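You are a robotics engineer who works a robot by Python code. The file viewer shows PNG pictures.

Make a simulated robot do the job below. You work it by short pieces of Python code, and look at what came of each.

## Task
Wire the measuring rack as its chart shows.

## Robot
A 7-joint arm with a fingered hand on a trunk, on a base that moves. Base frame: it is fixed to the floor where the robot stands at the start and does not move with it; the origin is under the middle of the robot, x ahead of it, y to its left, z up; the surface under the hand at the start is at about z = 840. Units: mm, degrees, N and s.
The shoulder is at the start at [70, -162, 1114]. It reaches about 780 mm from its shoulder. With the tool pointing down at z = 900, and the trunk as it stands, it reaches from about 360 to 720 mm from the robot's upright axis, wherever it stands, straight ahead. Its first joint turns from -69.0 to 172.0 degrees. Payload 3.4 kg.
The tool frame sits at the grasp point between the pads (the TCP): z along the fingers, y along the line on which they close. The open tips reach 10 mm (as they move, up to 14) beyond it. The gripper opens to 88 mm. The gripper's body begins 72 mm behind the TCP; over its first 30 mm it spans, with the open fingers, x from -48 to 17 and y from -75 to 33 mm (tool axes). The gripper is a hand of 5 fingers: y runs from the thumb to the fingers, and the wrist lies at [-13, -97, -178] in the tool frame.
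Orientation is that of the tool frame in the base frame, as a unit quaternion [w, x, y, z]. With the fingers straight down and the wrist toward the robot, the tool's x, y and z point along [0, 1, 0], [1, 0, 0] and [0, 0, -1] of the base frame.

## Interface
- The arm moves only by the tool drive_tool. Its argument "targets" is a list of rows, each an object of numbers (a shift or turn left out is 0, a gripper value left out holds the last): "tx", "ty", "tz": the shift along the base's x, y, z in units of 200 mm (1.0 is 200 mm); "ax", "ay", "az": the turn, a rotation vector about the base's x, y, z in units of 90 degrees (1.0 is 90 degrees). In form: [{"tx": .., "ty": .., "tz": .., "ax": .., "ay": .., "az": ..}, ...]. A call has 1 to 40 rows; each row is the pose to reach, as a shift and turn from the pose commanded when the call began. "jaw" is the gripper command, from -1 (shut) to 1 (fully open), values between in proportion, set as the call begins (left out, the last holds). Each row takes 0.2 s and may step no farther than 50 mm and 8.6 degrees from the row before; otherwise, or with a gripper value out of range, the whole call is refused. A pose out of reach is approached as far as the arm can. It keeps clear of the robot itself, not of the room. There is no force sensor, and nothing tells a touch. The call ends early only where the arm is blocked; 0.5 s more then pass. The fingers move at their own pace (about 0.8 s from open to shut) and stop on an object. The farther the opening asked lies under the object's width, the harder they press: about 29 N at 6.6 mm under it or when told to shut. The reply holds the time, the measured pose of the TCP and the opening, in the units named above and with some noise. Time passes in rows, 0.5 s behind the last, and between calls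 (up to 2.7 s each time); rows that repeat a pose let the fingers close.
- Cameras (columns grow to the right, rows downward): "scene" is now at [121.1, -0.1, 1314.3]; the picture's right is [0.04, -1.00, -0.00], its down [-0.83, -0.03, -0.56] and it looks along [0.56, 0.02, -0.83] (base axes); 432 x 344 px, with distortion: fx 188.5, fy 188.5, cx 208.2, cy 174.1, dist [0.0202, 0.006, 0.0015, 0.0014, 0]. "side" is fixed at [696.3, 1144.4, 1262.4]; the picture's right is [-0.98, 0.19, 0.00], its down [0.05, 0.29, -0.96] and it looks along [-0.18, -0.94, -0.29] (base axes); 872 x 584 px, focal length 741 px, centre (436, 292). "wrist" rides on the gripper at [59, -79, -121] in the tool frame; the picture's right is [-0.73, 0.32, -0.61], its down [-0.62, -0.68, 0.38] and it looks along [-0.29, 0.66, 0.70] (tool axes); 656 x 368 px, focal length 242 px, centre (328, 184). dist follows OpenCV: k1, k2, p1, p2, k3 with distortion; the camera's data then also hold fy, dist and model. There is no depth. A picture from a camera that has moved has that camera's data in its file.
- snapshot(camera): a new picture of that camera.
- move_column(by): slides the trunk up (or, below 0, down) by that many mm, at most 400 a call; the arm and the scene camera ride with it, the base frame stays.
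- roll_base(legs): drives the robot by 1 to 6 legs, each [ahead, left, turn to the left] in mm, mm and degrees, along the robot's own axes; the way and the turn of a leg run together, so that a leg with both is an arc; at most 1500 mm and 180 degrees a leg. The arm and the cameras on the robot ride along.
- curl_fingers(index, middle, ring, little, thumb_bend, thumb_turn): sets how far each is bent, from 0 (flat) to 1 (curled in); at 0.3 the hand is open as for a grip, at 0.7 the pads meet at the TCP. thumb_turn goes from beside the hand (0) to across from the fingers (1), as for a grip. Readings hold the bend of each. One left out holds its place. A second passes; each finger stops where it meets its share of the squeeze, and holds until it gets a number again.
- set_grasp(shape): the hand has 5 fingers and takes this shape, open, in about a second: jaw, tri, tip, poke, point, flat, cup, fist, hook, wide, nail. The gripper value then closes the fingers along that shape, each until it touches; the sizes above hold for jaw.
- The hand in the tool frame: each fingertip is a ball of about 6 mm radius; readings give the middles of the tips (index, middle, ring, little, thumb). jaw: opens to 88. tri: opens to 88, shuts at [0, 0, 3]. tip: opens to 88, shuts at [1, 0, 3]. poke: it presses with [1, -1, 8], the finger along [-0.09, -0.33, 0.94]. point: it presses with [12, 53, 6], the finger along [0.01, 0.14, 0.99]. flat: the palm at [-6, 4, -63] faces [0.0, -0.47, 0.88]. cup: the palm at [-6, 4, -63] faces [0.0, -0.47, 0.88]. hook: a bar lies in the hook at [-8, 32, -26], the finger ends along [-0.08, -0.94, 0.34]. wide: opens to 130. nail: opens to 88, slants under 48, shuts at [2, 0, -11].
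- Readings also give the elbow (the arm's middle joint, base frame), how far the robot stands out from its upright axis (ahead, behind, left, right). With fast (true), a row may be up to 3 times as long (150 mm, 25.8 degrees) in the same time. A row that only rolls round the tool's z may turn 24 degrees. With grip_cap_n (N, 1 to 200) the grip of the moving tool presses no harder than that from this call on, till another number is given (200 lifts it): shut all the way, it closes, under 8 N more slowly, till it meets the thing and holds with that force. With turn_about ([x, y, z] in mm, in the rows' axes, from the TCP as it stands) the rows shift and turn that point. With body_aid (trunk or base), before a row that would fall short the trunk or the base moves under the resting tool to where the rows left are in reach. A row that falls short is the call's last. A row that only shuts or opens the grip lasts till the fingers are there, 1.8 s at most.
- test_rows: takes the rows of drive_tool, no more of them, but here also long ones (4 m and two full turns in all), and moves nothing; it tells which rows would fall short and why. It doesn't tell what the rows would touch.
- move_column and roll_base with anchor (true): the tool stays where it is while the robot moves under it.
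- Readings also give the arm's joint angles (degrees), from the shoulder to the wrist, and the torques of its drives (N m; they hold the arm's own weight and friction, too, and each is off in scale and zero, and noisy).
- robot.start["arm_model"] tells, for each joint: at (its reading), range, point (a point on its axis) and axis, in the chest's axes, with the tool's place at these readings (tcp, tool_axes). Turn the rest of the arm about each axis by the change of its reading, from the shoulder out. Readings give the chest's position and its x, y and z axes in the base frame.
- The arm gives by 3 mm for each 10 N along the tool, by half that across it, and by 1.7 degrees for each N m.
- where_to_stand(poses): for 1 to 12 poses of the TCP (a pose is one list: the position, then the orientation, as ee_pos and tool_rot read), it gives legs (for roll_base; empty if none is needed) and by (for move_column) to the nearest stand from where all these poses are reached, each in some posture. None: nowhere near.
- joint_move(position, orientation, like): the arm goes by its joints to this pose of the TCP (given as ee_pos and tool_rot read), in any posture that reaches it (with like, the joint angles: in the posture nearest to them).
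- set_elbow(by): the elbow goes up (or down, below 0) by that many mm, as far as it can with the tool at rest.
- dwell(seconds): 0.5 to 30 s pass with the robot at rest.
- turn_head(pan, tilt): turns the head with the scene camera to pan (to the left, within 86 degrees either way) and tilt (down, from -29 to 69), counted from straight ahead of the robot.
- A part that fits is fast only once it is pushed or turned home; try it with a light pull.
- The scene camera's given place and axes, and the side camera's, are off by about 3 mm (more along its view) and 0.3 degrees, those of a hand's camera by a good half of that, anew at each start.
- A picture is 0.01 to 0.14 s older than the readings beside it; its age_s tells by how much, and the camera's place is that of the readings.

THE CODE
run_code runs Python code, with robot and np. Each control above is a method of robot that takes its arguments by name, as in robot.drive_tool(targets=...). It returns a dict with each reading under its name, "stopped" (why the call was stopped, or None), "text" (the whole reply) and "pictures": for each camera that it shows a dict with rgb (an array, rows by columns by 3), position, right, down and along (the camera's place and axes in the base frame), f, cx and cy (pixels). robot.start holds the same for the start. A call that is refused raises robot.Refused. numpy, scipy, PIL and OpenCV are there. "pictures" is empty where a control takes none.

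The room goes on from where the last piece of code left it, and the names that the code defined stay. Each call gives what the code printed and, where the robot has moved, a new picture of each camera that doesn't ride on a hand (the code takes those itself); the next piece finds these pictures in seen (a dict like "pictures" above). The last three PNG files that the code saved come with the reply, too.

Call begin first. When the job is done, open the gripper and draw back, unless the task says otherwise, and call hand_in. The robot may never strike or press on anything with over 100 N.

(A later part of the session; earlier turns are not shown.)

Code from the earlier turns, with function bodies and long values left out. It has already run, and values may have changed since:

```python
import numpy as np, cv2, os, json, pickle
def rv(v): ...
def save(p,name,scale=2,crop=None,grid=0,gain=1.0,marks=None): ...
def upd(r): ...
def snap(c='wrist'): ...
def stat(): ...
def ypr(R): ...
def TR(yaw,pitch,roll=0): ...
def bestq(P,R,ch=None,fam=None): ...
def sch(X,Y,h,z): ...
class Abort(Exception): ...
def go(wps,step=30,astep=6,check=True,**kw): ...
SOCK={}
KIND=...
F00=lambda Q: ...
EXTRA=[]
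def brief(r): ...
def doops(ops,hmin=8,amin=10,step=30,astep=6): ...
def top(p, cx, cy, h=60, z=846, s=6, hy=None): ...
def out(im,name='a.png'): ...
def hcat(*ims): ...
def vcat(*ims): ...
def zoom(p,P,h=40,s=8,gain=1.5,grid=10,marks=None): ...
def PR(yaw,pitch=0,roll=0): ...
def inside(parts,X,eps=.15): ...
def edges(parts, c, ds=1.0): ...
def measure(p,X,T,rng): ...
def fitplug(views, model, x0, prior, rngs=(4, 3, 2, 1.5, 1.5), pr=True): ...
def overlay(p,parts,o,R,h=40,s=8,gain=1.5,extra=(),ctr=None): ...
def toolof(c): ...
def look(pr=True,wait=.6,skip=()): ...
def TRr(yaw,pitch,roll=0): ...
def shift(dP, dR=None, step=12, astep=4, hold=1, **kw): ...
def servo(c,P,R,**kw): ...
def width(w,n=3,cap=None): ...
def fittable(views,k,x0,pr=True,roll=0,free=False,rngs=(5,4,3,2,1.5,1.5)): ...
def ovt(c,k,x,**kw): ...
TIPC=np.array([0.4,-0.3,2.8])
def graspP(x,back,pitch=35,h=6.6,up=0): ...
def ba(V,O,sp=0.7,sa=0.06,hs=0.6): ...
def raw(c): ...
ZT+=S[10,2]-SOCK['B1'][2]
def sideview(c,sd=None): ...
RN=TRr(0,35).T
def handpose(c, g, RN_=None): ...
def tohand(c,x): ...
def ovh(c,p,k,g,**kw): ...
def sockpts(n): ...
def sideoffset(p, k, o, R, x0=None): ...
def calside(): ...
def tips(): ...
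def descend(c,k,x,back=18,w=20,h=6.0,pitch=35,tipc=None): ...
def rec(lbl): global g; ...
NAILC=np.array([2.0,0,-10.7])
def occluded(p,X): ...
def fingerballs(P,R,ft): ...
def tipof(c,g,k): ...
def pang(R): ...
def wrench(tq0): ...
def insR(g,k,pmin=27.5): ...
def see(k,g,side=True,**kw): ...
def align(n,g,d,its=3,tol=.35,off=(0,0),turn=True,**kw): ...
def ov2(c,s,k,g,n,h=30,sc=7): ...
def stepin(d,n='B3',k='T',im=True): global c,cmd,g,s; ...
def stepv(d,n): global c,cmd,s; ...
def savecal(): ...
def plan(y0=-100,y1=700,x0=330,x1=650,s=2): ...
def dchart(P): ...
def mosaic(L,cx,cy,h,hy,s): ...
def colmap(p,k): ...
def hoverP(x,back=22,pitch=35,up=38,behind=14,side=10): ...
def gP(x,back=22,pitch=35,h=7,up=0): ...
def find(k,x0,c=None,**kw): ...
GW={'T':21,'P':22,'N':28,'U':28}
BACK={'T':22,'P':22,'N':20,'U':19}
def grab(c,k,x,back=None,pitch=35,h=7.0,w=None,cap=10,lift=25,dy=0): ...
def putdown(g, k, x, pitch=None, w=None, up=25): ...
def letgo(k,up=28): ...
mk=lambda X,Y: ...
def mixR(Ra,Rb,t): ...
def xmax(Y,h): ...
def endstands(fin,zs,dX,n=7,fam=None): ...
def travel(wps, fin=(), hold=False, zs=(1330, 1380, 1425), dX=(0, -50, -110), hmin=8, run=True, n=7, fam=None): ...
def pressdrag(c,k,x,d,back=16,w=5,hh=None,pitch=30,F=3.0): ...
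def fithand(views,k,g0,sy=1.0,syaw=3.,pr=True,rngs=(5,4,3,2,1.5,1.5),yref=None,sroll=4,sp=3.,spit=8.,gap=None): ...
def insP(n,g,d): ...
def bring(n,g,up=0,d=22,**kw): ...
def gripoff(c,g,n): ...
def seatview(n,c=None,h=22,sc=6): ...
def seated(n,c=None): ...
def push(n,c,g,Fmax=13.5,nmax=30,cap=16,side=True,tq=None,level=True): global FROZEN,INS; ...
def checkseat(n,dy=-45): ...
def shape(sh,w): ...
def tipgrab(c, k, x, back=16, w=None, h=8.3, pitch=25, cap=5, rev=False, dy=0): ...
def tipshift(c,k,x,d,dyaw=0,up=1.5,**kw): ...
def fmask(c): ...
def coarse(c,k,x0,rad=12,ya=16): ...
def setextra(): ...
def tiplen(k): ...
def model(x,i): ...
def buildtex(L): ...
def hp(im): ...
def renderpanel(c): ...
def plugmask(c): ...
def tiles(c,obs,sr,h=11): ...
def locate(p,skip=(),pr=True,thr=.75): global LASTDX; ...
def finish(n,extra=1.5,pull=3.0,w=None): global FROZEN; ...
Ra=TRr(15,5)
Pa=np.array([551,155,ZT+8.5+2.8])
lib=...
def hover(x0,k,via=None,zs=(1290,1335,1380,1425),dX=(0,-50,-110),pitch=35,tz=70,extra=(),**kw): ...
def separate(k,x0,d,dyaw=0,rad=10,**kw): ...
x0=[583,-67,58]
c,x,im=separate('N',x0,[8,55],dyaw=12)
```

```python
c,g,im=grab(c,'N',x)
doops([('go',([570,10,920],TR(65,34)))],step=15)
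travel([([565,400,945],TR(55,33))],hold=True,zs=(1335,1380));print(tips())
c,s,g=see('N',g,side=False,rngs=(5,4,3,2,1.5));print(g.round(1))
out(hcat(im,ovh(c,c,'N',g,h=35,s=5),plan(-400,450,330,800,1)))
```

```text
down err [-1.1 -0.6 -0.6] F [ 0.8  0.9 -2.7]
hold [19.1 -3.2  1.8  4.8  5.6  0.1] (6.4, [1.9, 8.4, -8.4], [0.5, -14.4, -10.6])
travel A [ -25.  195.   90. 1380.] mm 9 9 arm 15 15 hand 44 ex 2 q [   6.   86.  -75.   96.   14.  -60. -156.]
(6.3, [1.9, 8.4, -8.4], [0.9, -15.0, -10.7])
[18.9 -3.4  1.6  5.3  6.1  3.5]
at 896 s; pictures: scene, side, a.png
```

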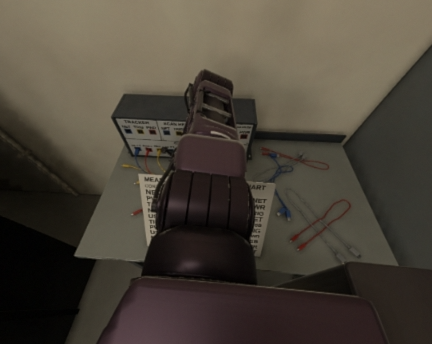

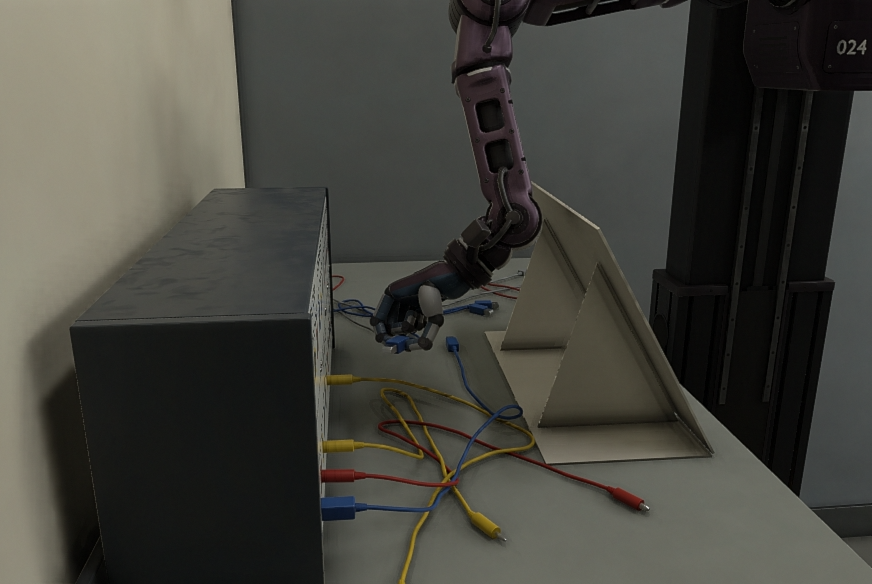

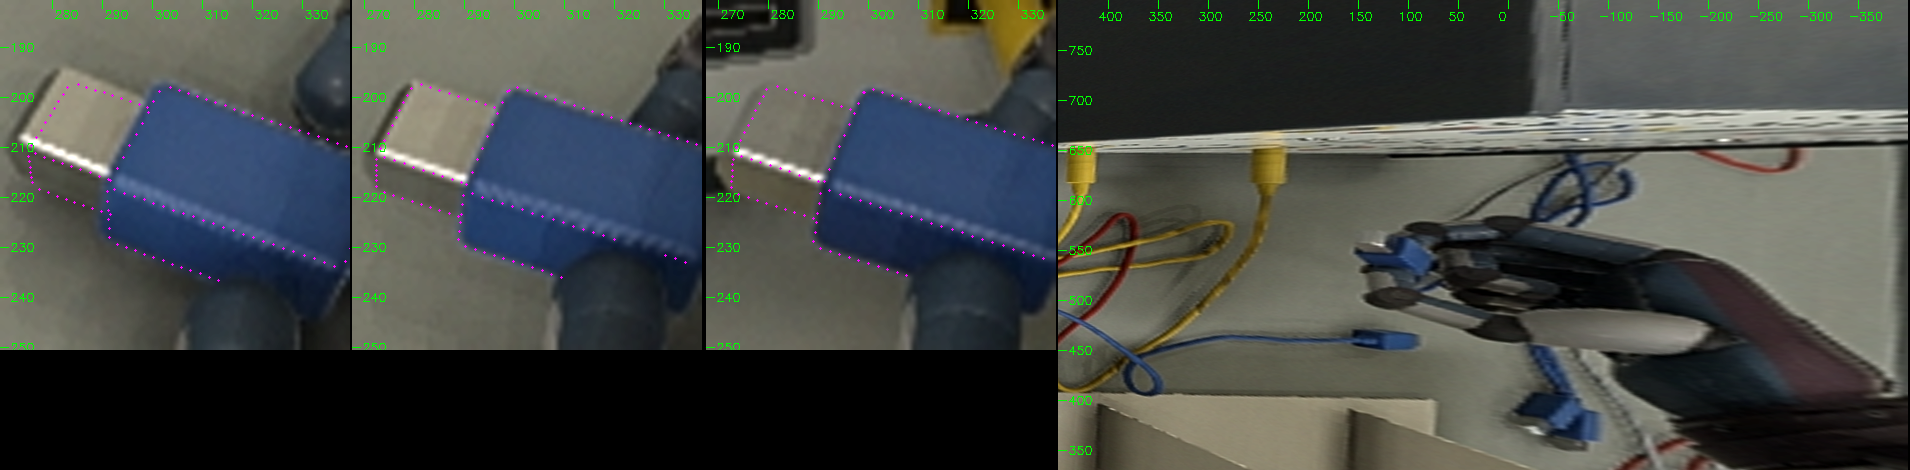

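```python
upd(robot.turn_head(pan=-86,tilt=58));p=snap('scene');
out(hcat(save(p,None,7,(255,130,385,270),gain=1.7),save(snap('side'),None,4,(320,255,545,400),gain=1.5)))
```

```text
at 897 s; pictures: scene, side, a.png
```

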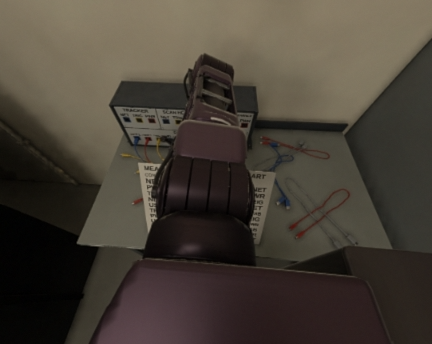

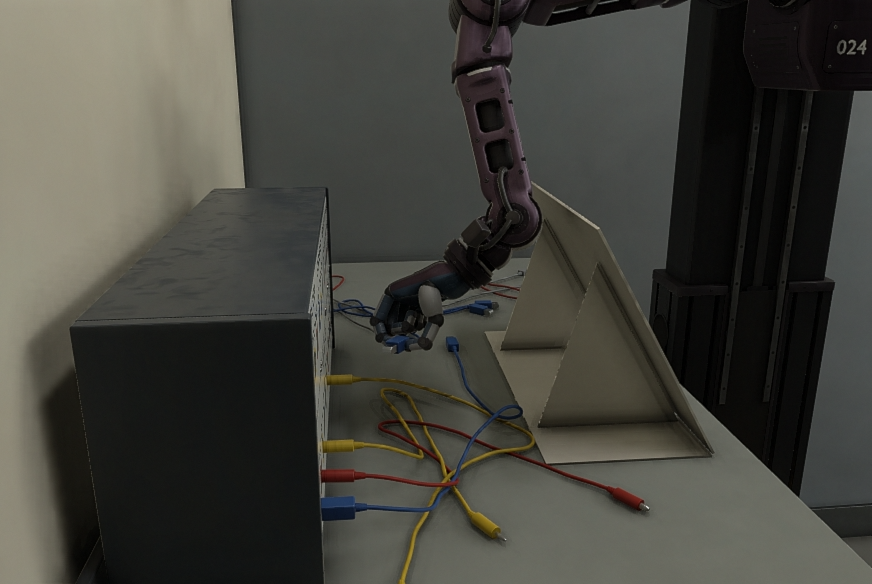

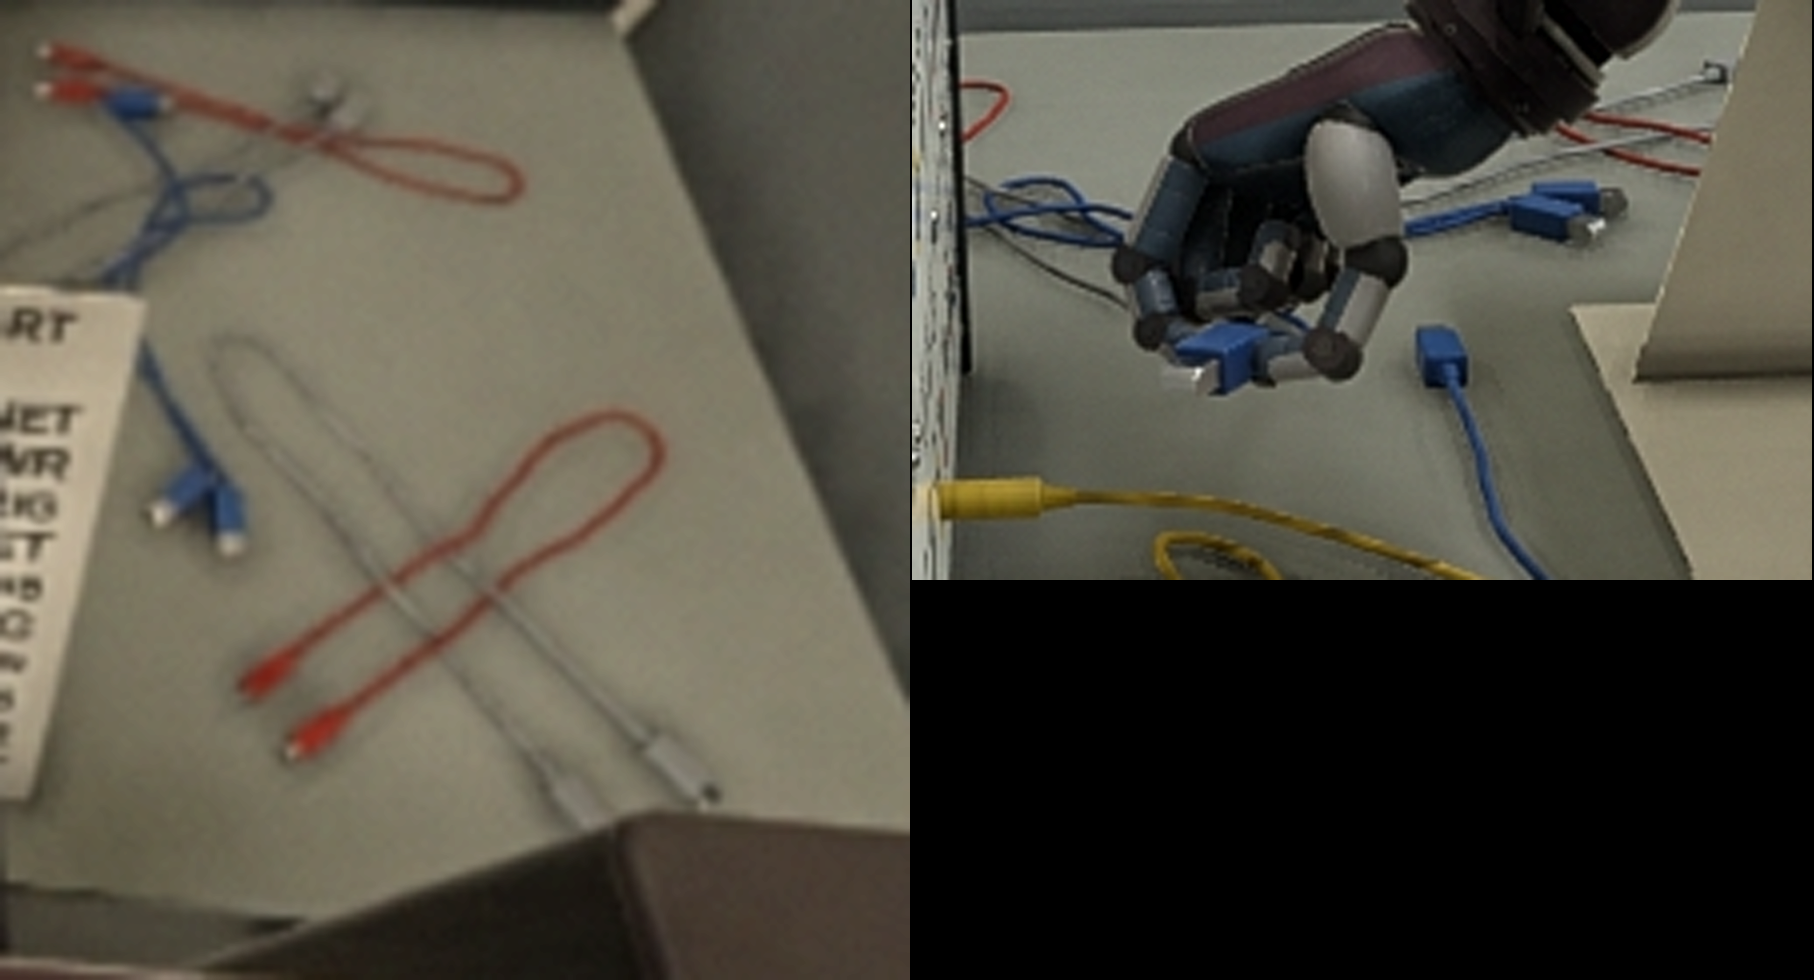

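```python
lib=r'''
def plugin(n,g,up=45,zs=(1290,1335,1380),**kw):
    k=KIND[n];bring(n,g,up=up,zs=zs,**kw)
    c,s,g=see(k,g,rngs=(5,4,3,2,1.5))
    c,s,g=align(n,g,9,its=2);c,s,g=align(n,g,2.3,its=4,turn=False)
    return c,s,g
def aligned(n,c,g):
    t=tipof(c,g,KIND[n])-SOCK[n];return np.abs(t[1:]).max()<.9 and -4<t[0]<-1 and c['n']>15
'''
open('lib32.py','w').write(lib); exec(lib)
c,s,g=plugin('B4',g);im=ov2(c,s,'N',g,'B4',sc=6)
if aligned('B4',c,g): c,s,g,res=push('B4',c,g);im=hcat(im,seatview('B4',c,sc=4))
out(im)
```

```text
travel C [  25.  478.   90. 1290.] mm 8 24 arm 13 60 hand 15 ex 0 q [   4.   95.  -86.   91.   67.  -55. -148.]
B4 tip [-9.2  0.1  0.3] ang [ 2.4  8.  -0.8] g [21.4 -4.2 -2.1  5.2 14.3  3.1] loc 120 cam gap 43.6
B4 tip [-2.2 -0.4  0.7] ang [3.8 7.3 0.7] g [20.9 -4.3 -2.3  6.5 13.5  4.3] loc 107 cam gap 36.4
-2.2(0,0,0) -0.3(0,0,0) 1.2(-0,0,0) 2.3(1,1,0) 2.8(1,2,2) 2.8(1,0,-0) 3.3(3,3,1) 4.0(4,1,1) 4.3(5,0,0) 6.5(4,1,1) 7.2(6,1,0) 8.8(7,0,1) 10.9(10,0,1) 10.9(9,1,1) 10.0(11,1,1) 10.1(13,1,1) 11.5(11,1,1) 12.9(11,1,1)
push: home F [11.4  1.   0.8] ang [-3.7  0.6  2.4] g [15.4 -0.8 -0.2 -1.   6.5  6.4] gap 17.8 fingers -17.4
at 942 s; pictures: scene, side, a.png
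```

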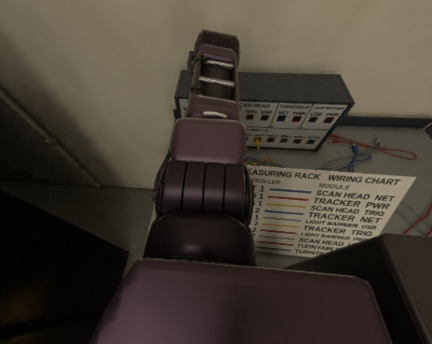

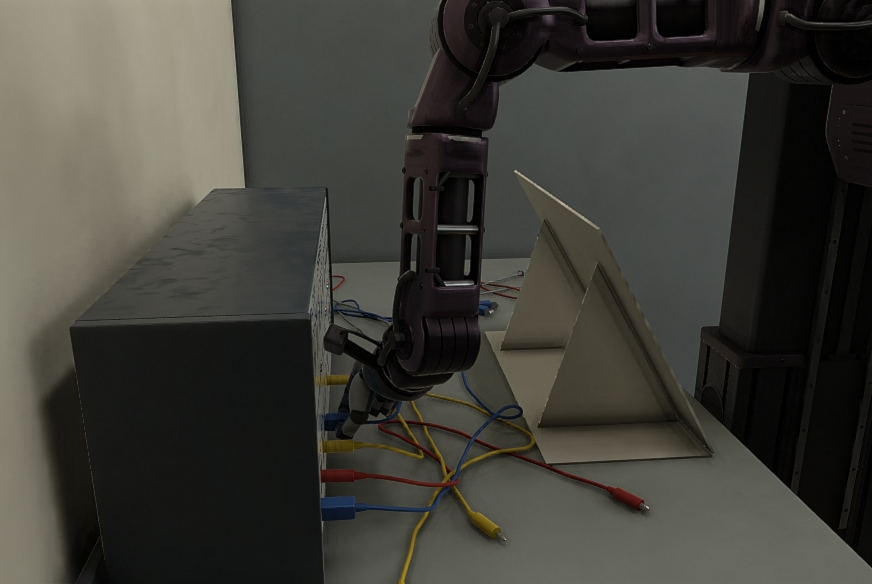

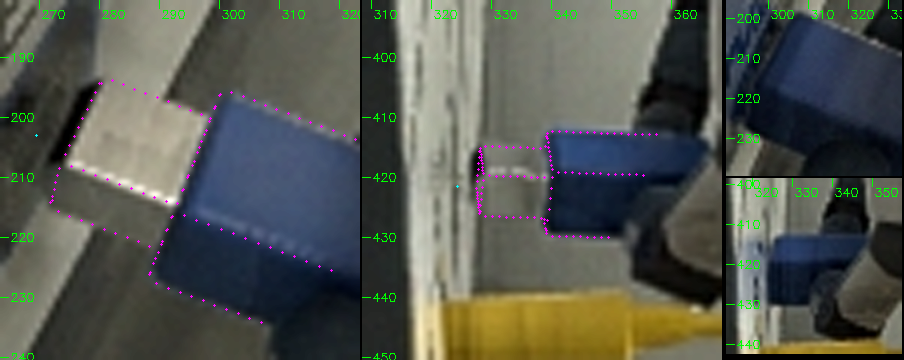

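```python
im=finish('B4',extra=2.0);im=hcat(im,checkseat('B4'));savecal();out(im,'b.png')
doops([('go',([570,420,1010],TR(40,20)))])
travel([([560,60,1030],TR(60,5,10))],zs=(1380,1425));H1=look(pr=False)
travel([([590,-130,1030],TR(60,0,12))],zs=(1380,1425));H2=look(pr=False)
travel([([440,-100,1050],TR(60,-5,15))],zs=(1380,1425));H3=look(pr=False)
travel([([320,-170,1050],TR(60,-5,15))],zs=(1380,1425),dX=(-100,-170,-240));H4=look(pr=False)
out(mosaic([H1,H2,H3,H4],560,-60,260,300,2))
```

```text
pressed 14.6 pulled -3.7 after 3
B4 seated [-0.2 -0.1  0.3  1.2  0.2  0.4]
travel A [  25.  135.   90. 1425.] mm 20 20 arm 62 62 hand 51 ex 0 q [  -8.   99. -112.  106.  -31.  -37. -115.]
travel A [  25.   15.   90. 1426.] mm 28 28 arm 124 124 hand 84 ex 0 q [ -14.   91. -119.   89.  -55.  -35.  -87.]
travel A [ -25.   45.   90. 1426.] mm 28 28 arm 155 155 hand 109 ex 0 q [ -16.   96. -117.  111.  -44.  -42. -109.]
travel A [-215.  -25.   90. 1426.] mm 27 27 arm 154 154 hand 110 ex 1 q [ -15.   96. -117.   96.  -59.  -32.  -90.]
at 979 s; pictures: scene, side, b.png, a.png
```

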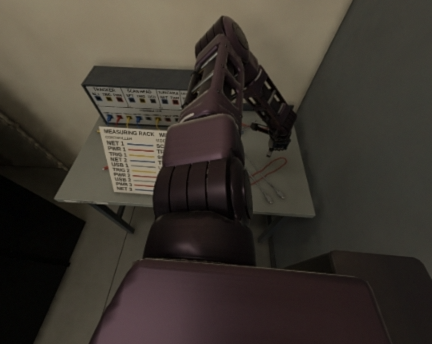

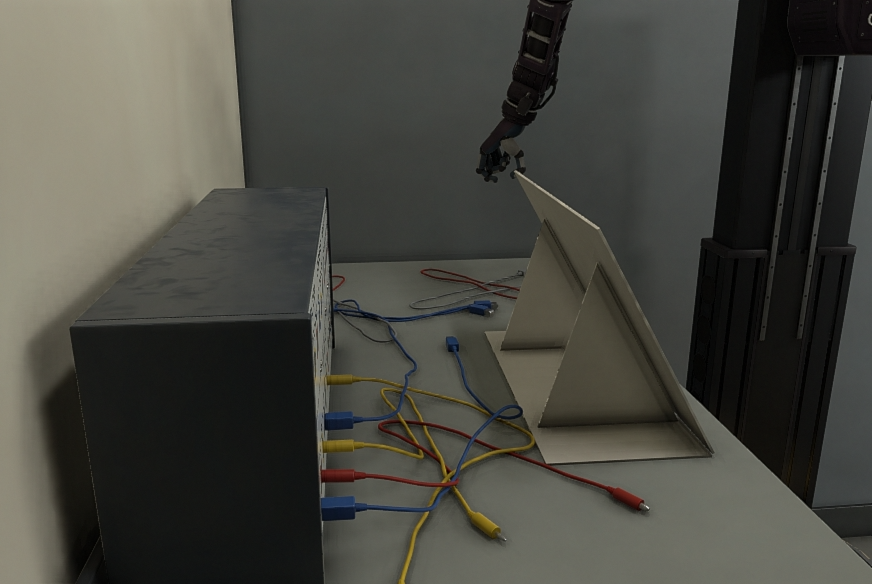

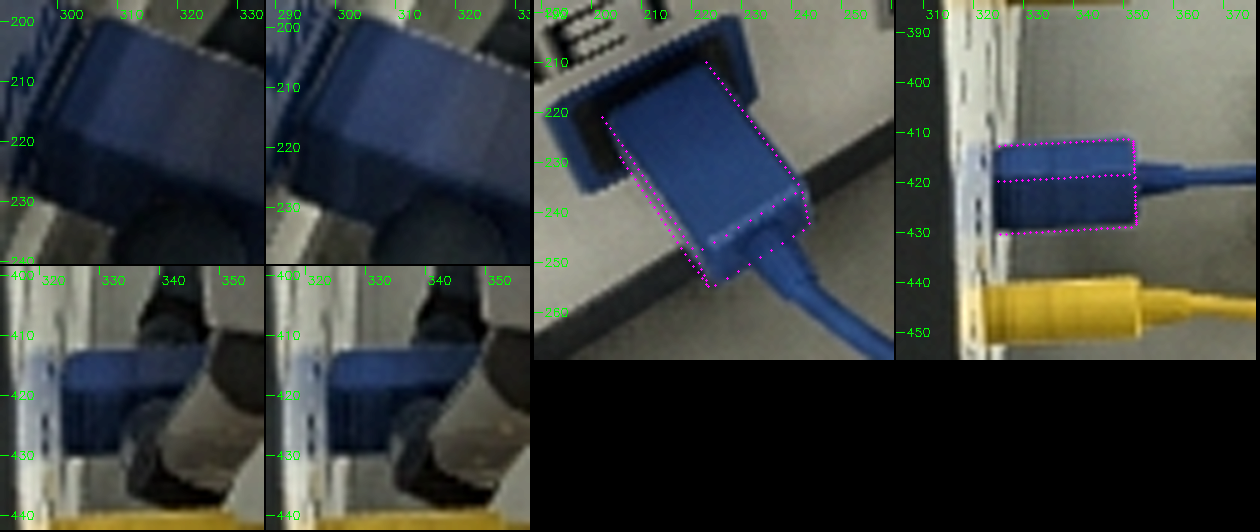

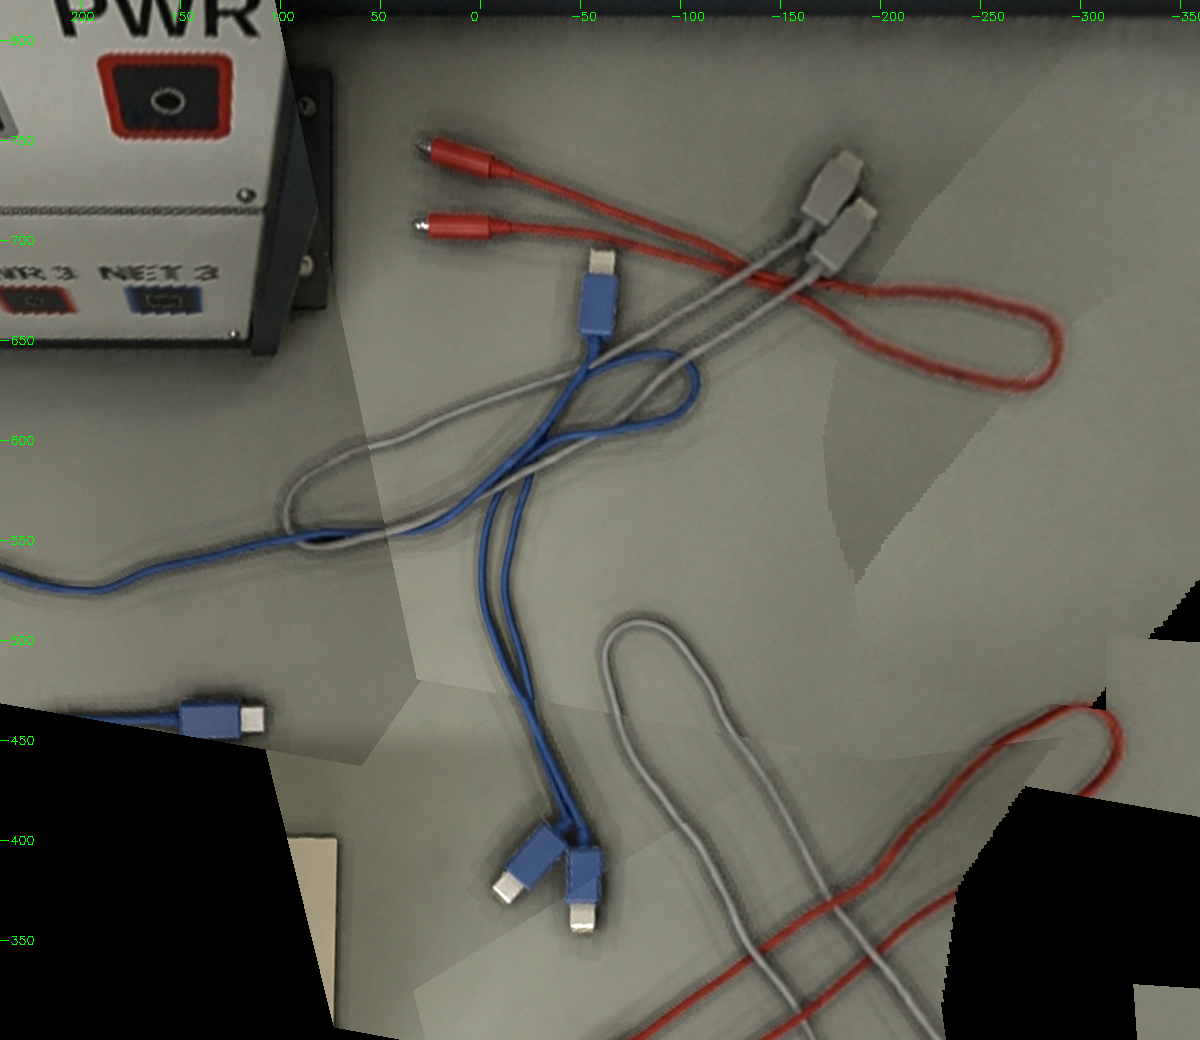

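```python
import inspect
names=[n for n,v in globals().items() if inspect.isfunction(v)]
import ast
SRC={}
for i in range(33):
    t=open(f'lib{i}.py').read()
    try: tree=ast.parse(t)
    except Exception as e: print(i,e); continue
    for nd in tree.body:
        if isinstance(nd,ast.FunctionDef): SRC[nd.name]=(i,ast.get_source_segment(t,nd))
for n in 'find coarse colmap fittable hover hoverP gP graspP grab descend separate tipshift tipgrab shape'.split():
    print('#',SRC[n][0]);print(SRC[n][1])
```

```text
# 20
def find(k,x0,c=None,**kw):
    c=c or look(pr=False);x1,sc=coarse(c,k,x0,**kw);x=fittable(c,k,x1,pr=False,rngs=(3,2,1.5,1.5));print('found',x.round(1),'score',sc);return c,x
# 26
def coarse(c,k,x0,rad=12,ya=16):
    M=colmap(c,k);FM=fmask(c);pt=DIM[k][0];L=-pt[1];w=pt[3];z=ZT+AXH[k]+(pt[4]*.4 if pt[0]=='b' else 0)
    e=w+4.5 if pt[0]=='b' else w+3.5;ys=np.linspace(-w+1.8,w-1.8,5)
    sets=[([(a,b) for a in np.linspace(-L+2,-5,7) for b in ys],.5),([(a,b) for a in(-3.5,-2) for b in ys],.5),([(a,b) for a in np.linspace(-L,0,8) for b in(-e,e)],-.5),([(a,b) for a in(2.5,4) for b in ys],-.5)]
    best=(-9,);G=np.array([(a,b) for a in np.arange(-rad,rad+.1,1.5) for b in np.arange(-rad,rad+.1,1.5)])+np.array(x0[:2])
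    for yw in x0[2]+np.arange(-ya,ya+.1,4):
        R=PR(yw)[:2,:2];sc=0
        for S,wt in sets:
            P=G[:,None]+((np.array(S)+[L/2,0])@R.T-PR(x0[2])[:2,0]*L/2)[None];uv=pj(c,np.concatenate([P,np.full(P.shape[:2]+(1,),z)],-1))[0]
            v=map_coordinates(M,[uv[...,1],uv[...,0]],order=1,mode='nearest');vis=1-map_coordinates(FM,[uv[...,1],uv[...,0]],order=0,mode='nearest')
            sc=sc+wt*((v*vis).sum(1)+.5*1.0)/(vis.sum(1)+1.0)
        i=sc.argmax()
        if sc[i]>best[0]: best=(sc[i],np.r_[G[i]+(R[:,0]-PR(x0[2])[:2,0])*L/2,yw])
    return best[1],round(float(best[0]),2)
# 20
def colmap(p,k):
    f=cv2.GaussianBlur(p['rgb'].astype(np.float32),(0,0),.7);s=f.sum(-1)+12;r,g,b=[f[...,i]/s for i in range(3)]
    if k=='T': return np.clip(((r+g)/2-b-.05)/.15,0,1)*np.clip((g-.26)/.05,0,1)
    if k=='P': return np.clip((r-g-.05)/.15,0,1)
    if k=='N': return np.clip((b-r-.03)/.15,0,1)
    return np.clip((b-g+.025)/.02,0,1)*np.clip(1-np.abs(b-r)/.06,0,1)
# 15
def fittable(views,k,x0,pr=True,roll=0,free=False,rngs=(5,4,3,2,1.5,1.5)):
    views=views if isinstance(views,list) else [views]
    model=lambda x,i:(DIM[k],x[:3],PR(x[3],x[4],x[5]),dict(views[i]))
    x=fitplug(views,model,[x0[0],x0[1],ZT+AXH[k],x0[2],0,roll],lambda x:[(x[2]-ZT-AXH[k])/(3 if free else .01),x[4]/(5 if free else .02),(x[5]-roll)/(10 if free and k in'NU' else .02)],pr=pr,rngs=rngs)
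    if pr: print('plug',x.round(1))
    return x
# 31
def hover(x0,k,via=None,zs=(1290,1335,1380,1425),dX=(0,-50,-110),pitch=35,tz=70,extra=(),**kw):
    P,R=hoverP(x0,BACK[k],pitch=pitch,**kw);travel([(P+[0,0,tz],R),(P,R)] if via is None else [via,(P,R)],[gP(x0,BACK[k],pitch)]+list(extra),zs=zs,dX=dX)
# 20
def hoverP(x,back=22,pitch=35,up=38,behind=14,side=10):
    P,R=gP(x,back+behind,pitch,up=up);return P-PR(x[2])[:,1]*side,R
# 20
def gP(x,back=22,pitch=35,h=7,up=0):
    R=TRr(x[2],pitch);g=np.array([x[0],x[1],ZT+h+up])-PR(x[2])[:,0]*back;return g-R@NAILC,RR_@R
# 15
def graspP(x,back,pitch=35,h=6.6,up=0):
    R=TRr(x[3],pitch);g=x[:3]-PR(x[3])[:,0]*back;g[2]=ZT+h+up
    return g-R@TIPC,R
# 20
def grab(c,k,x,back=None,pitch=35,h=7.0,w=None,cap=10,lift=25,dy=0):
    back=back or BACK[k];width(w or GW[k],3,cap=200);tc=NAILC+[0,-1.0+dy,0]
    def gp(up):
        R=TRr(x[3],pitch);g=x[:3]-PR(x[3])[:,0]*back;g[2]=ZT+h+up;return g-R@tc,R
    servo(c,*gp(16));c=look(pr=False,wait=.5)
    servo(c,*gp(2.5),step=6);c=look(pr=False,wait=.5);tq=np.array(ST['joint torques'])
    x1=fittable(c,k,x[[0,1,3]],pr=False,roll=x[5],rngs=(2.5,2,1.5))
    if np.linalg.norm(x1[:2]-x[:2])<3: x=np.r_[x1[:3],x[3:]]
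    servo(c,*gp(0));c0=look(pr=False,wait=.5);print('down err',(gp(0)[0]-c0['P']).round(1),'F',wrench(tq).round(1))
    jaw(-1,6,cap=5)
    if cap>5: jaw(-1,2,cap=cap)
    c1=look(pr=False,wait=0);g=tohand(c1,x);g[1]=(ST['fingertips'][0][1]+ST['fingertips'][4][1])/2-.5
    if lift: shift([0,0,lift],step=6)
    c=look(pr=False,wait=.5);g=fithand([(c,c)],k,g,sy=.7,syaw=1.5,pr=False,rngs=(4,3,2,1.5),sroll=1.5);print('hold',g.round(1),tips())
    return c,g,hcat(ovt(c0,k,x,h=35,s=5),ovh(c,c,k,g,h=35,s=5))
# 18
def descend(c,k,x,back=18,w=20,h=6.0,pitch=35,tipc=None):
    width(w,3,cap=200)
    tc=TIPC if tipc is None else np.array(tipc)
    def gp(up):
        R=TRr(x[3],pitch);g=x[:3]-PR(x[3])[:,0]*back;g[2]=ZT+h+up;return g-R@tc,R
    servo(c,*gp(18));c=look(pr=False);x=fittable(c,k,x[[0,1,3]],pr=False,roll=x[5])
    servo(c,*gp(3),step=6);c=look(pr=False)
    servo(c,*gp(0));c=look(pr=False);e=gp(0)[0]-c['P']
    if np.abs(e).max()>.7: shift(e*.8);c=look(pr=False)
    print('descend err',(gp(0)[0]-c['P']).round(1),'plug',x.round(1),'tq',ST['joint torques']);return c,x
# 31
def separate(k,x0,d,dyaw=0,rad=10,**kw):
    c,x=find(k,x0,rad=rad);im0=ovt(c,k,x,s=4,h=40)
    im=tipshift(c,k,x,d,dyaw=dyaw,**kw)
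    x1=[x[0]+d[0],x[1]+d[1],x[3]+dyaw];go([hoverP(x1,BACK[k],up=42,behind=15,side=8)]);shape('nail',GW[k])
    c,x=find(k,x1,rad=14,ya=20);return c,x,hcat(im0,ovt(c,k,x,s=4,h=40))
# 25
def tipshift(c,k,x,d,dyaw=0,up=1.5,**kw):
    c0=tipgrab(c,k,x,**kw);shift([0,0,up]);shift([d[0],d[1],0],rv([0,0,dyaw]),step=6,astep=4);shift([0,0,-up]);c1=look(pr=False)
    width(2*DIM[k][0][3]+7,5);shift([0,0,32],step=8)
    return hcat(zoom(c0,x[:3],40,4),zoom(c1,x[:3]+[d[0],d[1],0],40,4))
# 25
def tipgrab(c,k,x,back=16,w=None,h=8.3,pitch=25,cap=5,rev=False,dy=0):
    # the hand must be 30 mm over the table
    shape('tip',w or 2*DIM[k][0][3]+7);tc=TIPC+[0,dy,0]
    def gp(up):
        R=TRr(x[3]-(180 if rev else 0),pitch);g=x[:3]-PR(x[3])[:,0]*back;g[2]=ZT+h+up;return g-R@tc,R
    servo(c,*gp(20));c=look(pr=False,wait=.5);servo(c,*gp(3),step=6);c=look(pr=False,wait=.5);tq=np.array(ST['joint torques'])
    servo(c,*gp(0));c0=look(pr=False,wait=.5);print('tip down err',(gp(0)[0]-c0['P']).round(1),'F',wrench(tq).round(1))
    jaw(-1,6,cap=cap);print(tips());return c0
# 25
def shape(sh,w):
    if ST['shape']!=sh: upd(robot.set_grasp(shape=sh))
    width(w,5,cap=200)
at 979 s; pictures: none, as the robot has not moved
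```

```python
for n in 'go shift servo stat here TR TRr plan top mosaic zoom look raw width jaw xmax standok cfgclear clearv dchart bestq'.split():
    if n in SRC: print('#',SRC[n][0]);print(SRC[n][1])
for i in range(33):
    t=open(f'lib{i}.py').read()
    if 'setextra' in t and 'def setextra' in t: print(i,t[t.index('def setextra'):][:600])
print(EXTRA,NAILC,TIPC,RN.round(2))
c=look(pr=False);stat()
out(save(c,None,2,gain=1.5),'a.png');out(plan(-420,750,170,820,1.5),'b.png')
```

```text
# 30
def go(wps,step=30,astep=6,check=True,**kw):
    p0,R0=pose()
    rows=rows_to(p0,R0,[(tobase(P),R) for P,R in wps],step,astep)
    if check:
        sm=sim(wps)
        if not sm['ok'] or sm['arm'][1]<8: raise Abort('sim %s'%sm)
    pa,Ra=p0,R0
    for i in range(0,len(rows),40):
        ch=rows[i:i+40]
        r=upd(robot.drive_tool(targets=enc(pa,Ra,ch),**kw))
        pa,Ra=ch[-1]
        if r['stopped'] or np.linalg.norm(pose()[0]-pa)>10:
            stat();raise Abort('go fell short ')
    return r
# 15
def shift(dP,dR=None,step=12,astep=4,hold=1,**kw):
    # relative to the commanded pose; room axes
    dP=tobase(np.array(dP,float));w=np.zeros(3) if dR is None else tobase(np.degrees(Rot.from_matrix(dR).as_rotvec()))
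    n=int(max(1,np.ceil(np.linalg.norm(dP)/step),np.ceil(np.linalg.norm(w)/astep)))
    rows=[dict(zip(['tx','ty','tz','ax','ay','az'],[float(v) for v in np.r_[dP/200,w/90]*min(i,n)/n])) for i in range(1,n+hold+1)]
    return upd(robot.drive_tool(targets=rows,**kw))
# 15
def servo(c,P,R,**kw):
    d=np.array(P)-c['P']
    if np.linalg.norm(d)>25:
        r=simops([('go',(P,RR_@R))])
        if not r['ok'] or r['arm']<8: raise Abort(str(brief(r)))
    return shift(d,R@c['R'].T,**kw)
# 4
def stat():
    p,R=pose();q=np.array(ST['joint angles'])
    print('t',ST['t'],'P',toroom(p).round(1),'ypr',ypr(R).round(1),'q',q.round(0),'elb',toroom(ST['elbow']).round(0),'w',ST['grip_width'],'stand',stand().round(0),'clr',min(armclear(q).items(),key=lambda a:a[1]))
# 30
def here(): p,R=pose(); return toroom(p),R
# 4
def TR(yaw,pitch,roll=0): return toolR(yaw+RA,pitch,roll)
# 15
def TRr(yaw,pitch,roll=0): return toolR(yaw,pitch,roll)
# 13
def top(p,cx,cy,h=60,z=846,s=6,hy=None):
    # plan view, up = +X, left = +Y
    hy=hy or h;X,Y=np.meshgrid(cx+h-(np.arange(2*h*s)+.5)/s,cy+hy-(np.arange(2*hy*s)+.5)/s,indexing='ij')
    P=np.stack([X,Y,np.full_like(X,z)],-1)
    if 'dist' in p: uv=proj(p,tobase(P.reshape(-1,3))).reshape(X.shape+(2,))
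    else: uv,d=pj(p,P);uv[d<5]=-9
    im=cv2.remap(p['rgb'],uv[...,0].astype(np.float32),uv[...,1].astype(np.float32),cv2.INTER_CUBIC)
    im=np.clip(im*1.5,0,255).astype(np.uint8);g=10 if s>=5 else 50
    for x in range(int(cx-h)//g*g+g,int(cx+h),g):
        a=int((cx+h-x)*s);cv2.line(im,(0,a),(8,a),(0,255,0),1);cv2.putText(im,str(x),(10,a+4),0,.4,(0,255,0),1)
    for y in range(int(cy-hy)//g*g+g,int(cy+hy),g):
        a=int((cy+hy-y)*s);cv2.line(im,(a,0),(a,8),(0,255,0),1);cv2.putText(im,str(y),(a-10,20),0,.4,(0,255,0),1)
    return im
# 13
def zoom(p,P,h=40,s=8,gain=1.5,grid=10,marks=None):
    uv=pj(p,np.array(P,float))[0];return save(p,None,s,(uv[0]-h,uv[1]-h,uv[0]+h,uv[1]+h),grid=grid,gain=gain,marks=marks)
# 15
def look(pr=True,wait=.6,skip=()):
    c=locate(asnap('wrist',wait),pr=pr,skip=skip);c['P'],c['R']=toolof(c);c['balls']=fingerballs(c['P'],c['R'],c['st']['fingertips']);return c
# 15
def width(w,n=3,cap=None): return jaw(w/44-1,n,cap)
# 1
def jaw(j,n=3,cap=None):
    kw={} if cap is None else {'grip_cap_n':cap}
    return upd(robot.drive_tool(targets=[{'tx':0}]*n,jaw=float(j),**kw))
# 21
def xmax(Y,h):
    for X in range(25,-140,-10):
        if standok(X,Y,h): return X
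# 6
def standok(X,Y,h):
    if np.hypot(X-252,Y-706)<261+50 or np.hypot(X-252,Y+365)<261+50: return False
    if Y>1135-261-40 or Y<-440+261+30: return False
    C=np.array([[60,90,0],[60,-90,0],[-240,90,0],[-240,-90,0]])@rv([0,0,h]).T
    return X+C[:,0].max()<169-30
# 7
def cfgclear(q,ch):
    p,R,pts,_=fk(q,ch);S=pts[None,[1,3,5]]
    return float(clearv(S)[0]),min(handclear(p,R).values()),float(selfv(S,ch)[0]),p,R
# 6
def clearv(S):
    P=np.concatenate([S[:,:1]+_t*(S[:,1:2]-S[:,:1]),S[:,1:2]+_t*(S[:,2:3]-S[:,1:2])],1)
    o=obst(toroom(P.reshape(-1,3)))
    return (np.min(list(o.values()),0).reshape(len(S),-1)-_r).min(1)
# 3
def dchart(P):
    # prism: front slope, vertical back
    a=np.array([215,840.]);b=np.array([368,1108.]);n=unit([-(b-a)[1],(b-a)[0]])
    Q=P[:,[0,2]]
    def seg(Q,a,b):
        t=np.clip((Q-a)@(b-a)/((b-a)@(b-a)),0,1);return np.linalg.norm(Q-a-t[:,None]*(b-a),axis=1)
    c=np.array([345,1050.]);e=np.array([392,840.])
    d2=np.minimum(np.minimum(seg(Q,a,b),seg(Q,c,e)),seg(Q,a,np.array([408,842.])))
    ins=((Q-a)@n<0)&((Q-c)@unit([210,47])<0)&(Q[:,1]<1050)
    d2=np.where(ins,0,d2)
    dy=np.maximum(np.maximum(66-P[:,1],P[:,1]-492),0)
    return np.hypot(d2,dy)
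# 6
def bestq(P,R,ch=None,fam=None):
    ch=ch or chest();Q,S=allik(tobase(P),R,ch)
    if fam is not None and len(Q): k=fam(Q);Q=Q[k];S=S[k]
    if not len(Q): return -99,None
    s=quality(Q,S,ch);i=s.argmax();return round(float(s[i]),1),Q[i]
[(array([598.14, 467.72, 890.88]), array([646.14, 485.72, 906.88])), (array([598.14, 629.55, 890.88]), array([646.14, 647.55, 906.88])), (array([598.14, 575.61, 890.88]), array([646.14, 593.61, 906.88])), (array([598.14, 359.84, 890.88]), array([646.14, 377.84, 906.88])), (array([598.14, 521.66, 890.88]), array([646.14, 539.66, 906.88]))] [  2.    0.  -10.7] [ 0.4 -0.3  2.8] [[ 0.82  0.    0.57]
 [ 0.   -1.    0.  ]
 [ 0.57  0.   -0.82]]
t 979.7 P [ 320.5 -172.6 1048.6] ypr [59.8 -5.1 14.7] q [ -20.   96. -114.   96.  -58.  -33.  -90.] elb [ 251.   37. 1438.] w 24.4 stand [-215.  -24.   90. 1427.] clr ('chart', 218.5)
at 980 s; pictures: scene, side, a.png, b.png
```

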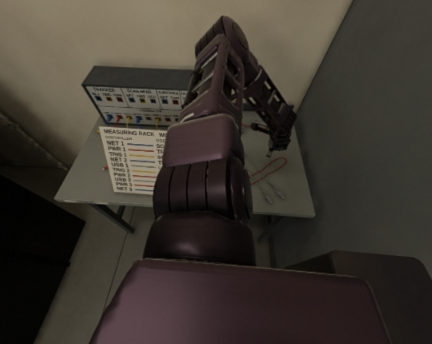

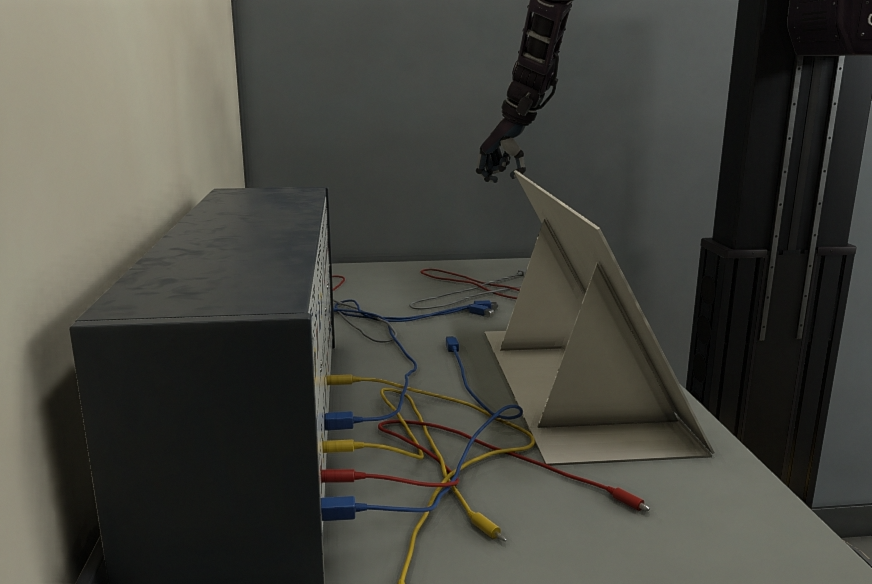

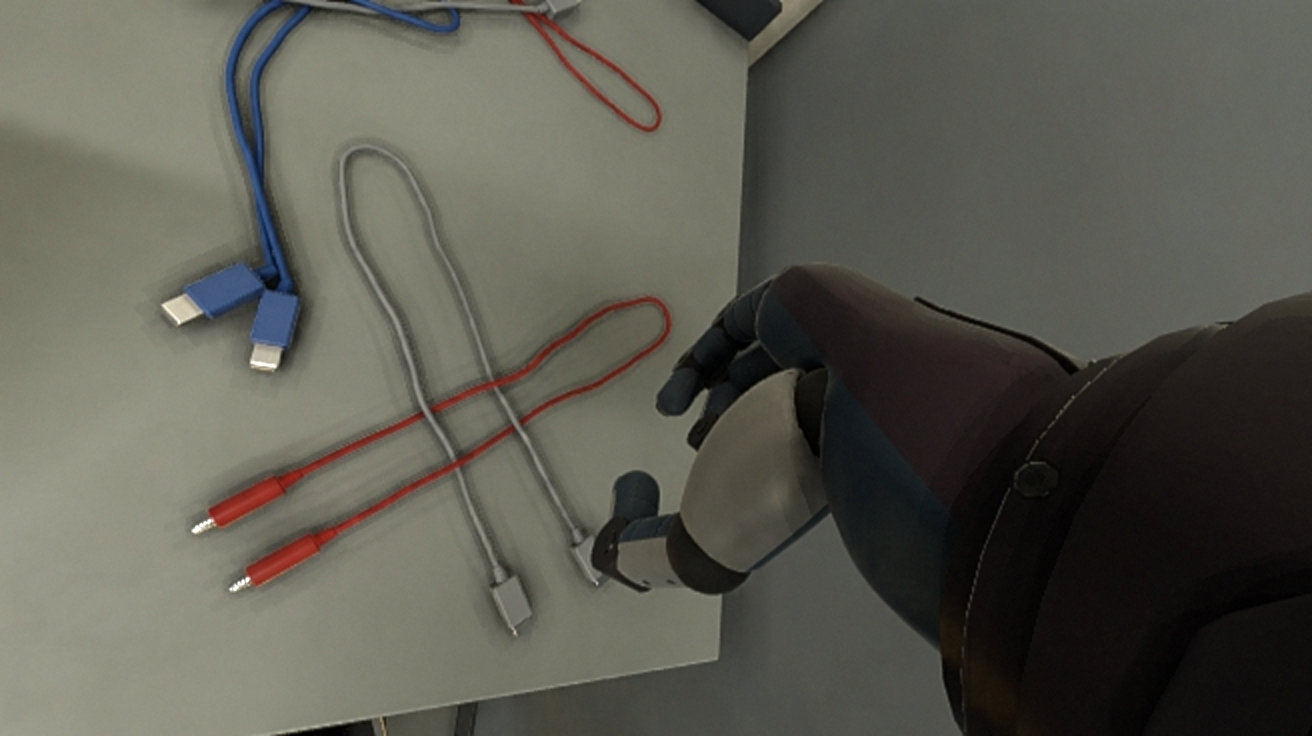

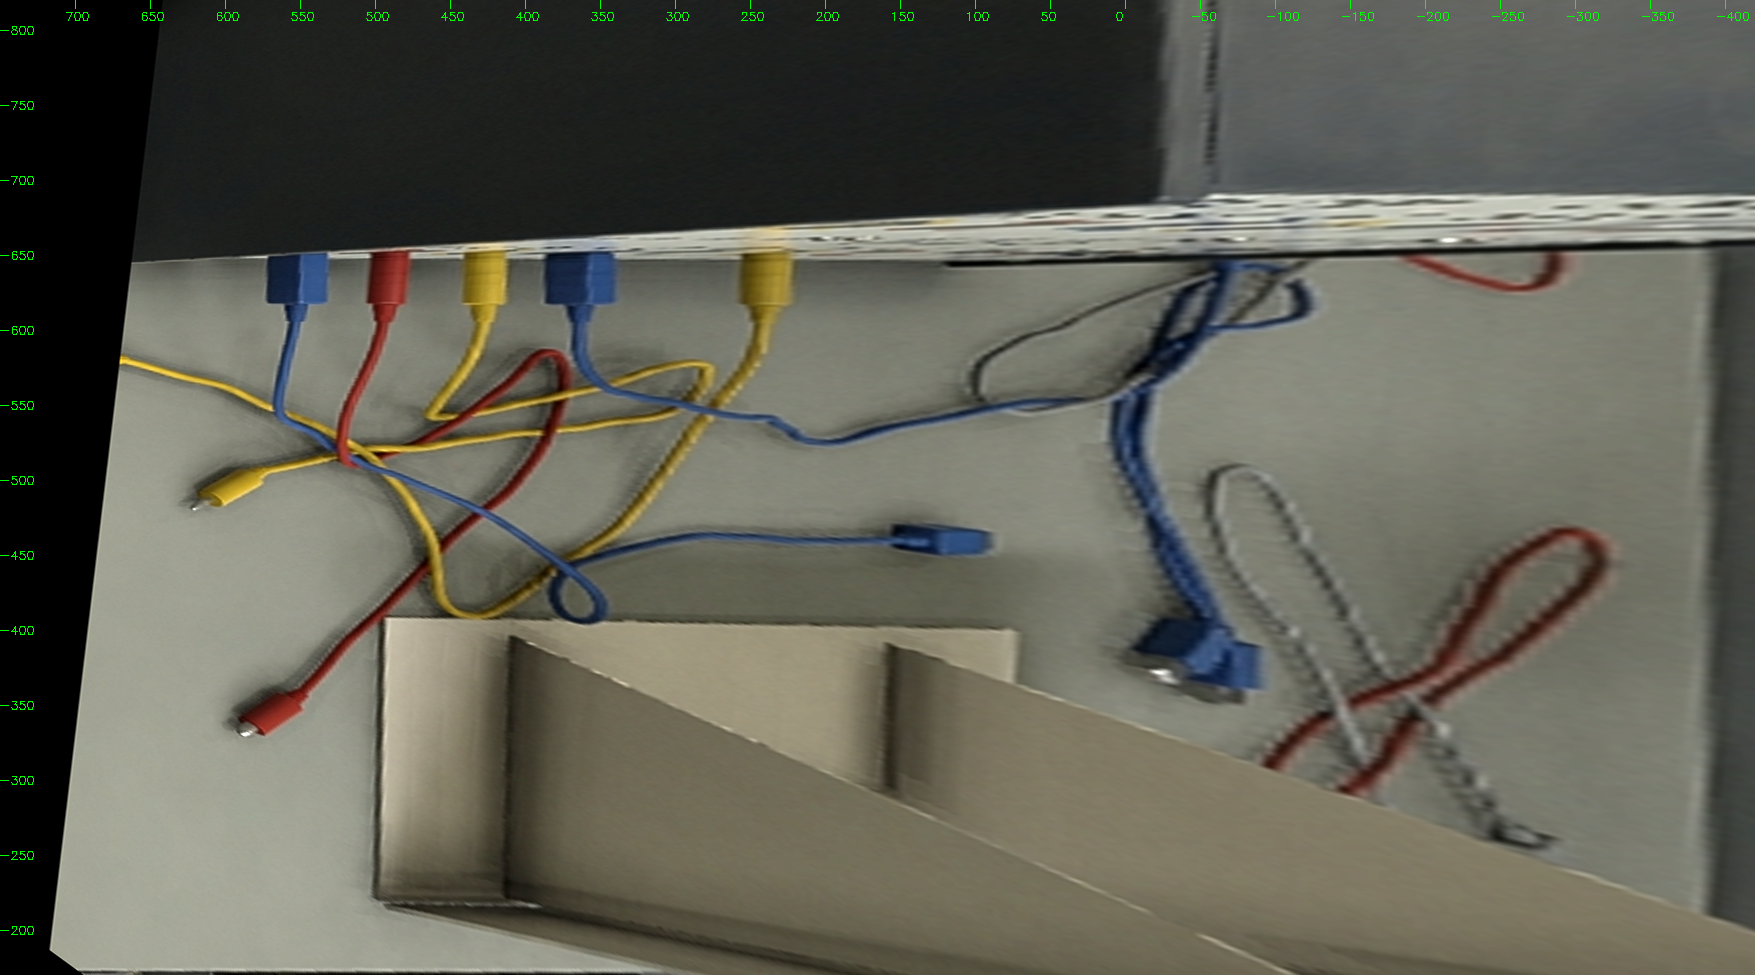

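```python
x0=[735,-181,-30]
P,R=hoverP(x0,19,up=75,behind=30,side=0)
try:
    ops=travel([(P+[-20,0,70],R),(P,R)],[gP(x0,19),gP([710,-188,-42],19)],zs=(1250,1290,1335),run=False)
    print(ops)
except Abort as e: print(e)
```

```text
no travel
at 980 s; pictures: none, as the robot has not moved
```

```python
print(endstands([(P,R),gP(x0,19),gP([710,-188,-42],19)],(1200,1250,1290,1335),(0,-50,-110),10))
print([ (Y,xmax(Y,90)) for Y in range(-200,100,20)])
print(P,ypr(R))
```

```text
[(np.float64(0.5630441825119052), 25, -68, 1250), (np.float64(-0.6369558174880945), 25, -33, 1200)]
[(-200, None), (-180, None), (-160, None), (-140, 25), (-120, 25), (-100, 25), (-80, 25), (-60, 25), (-40, 25), (-20, 25), (0, 25), (20, 25), (40, 25), (60, 25), (80, 25)]
[ 696.46 -158.75  911.38] [-30.  35.   0.]
at 980 s; pictures: none, as the robot has not moved
```

```python
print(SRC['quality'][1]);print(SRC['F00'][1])
for xx in([735,-181,-30],[710,-188,-42]):
  for pitch in(35,25):
    Pg,Rg=gP(xx,19,pitch)
    for z in(1150,1200,1250,1300):
        print(xx,pitch,z,[ (Y,)+(lambda a:(a[0],None if a[1] is None else a[1].round(0).astype(int).tolist()))(bestq(Pg,Rg,sch(25,Y,90,z),fam=F00)) for Y in(-140,-70,0)])
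```

```text
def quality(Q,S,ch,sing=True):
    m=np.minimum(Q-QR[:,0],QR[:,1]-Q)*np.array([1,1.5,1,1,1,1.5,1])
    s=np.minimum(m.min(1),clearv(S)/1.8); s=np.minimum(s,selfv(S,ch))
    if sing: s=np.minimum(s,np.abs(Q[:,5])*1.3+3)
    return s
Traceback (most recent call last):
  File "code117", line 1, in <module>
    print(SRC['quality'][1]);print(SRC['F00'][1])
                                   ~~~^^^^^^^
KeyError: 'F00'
at 980 s; pictures: none, as the robot has not moved
```

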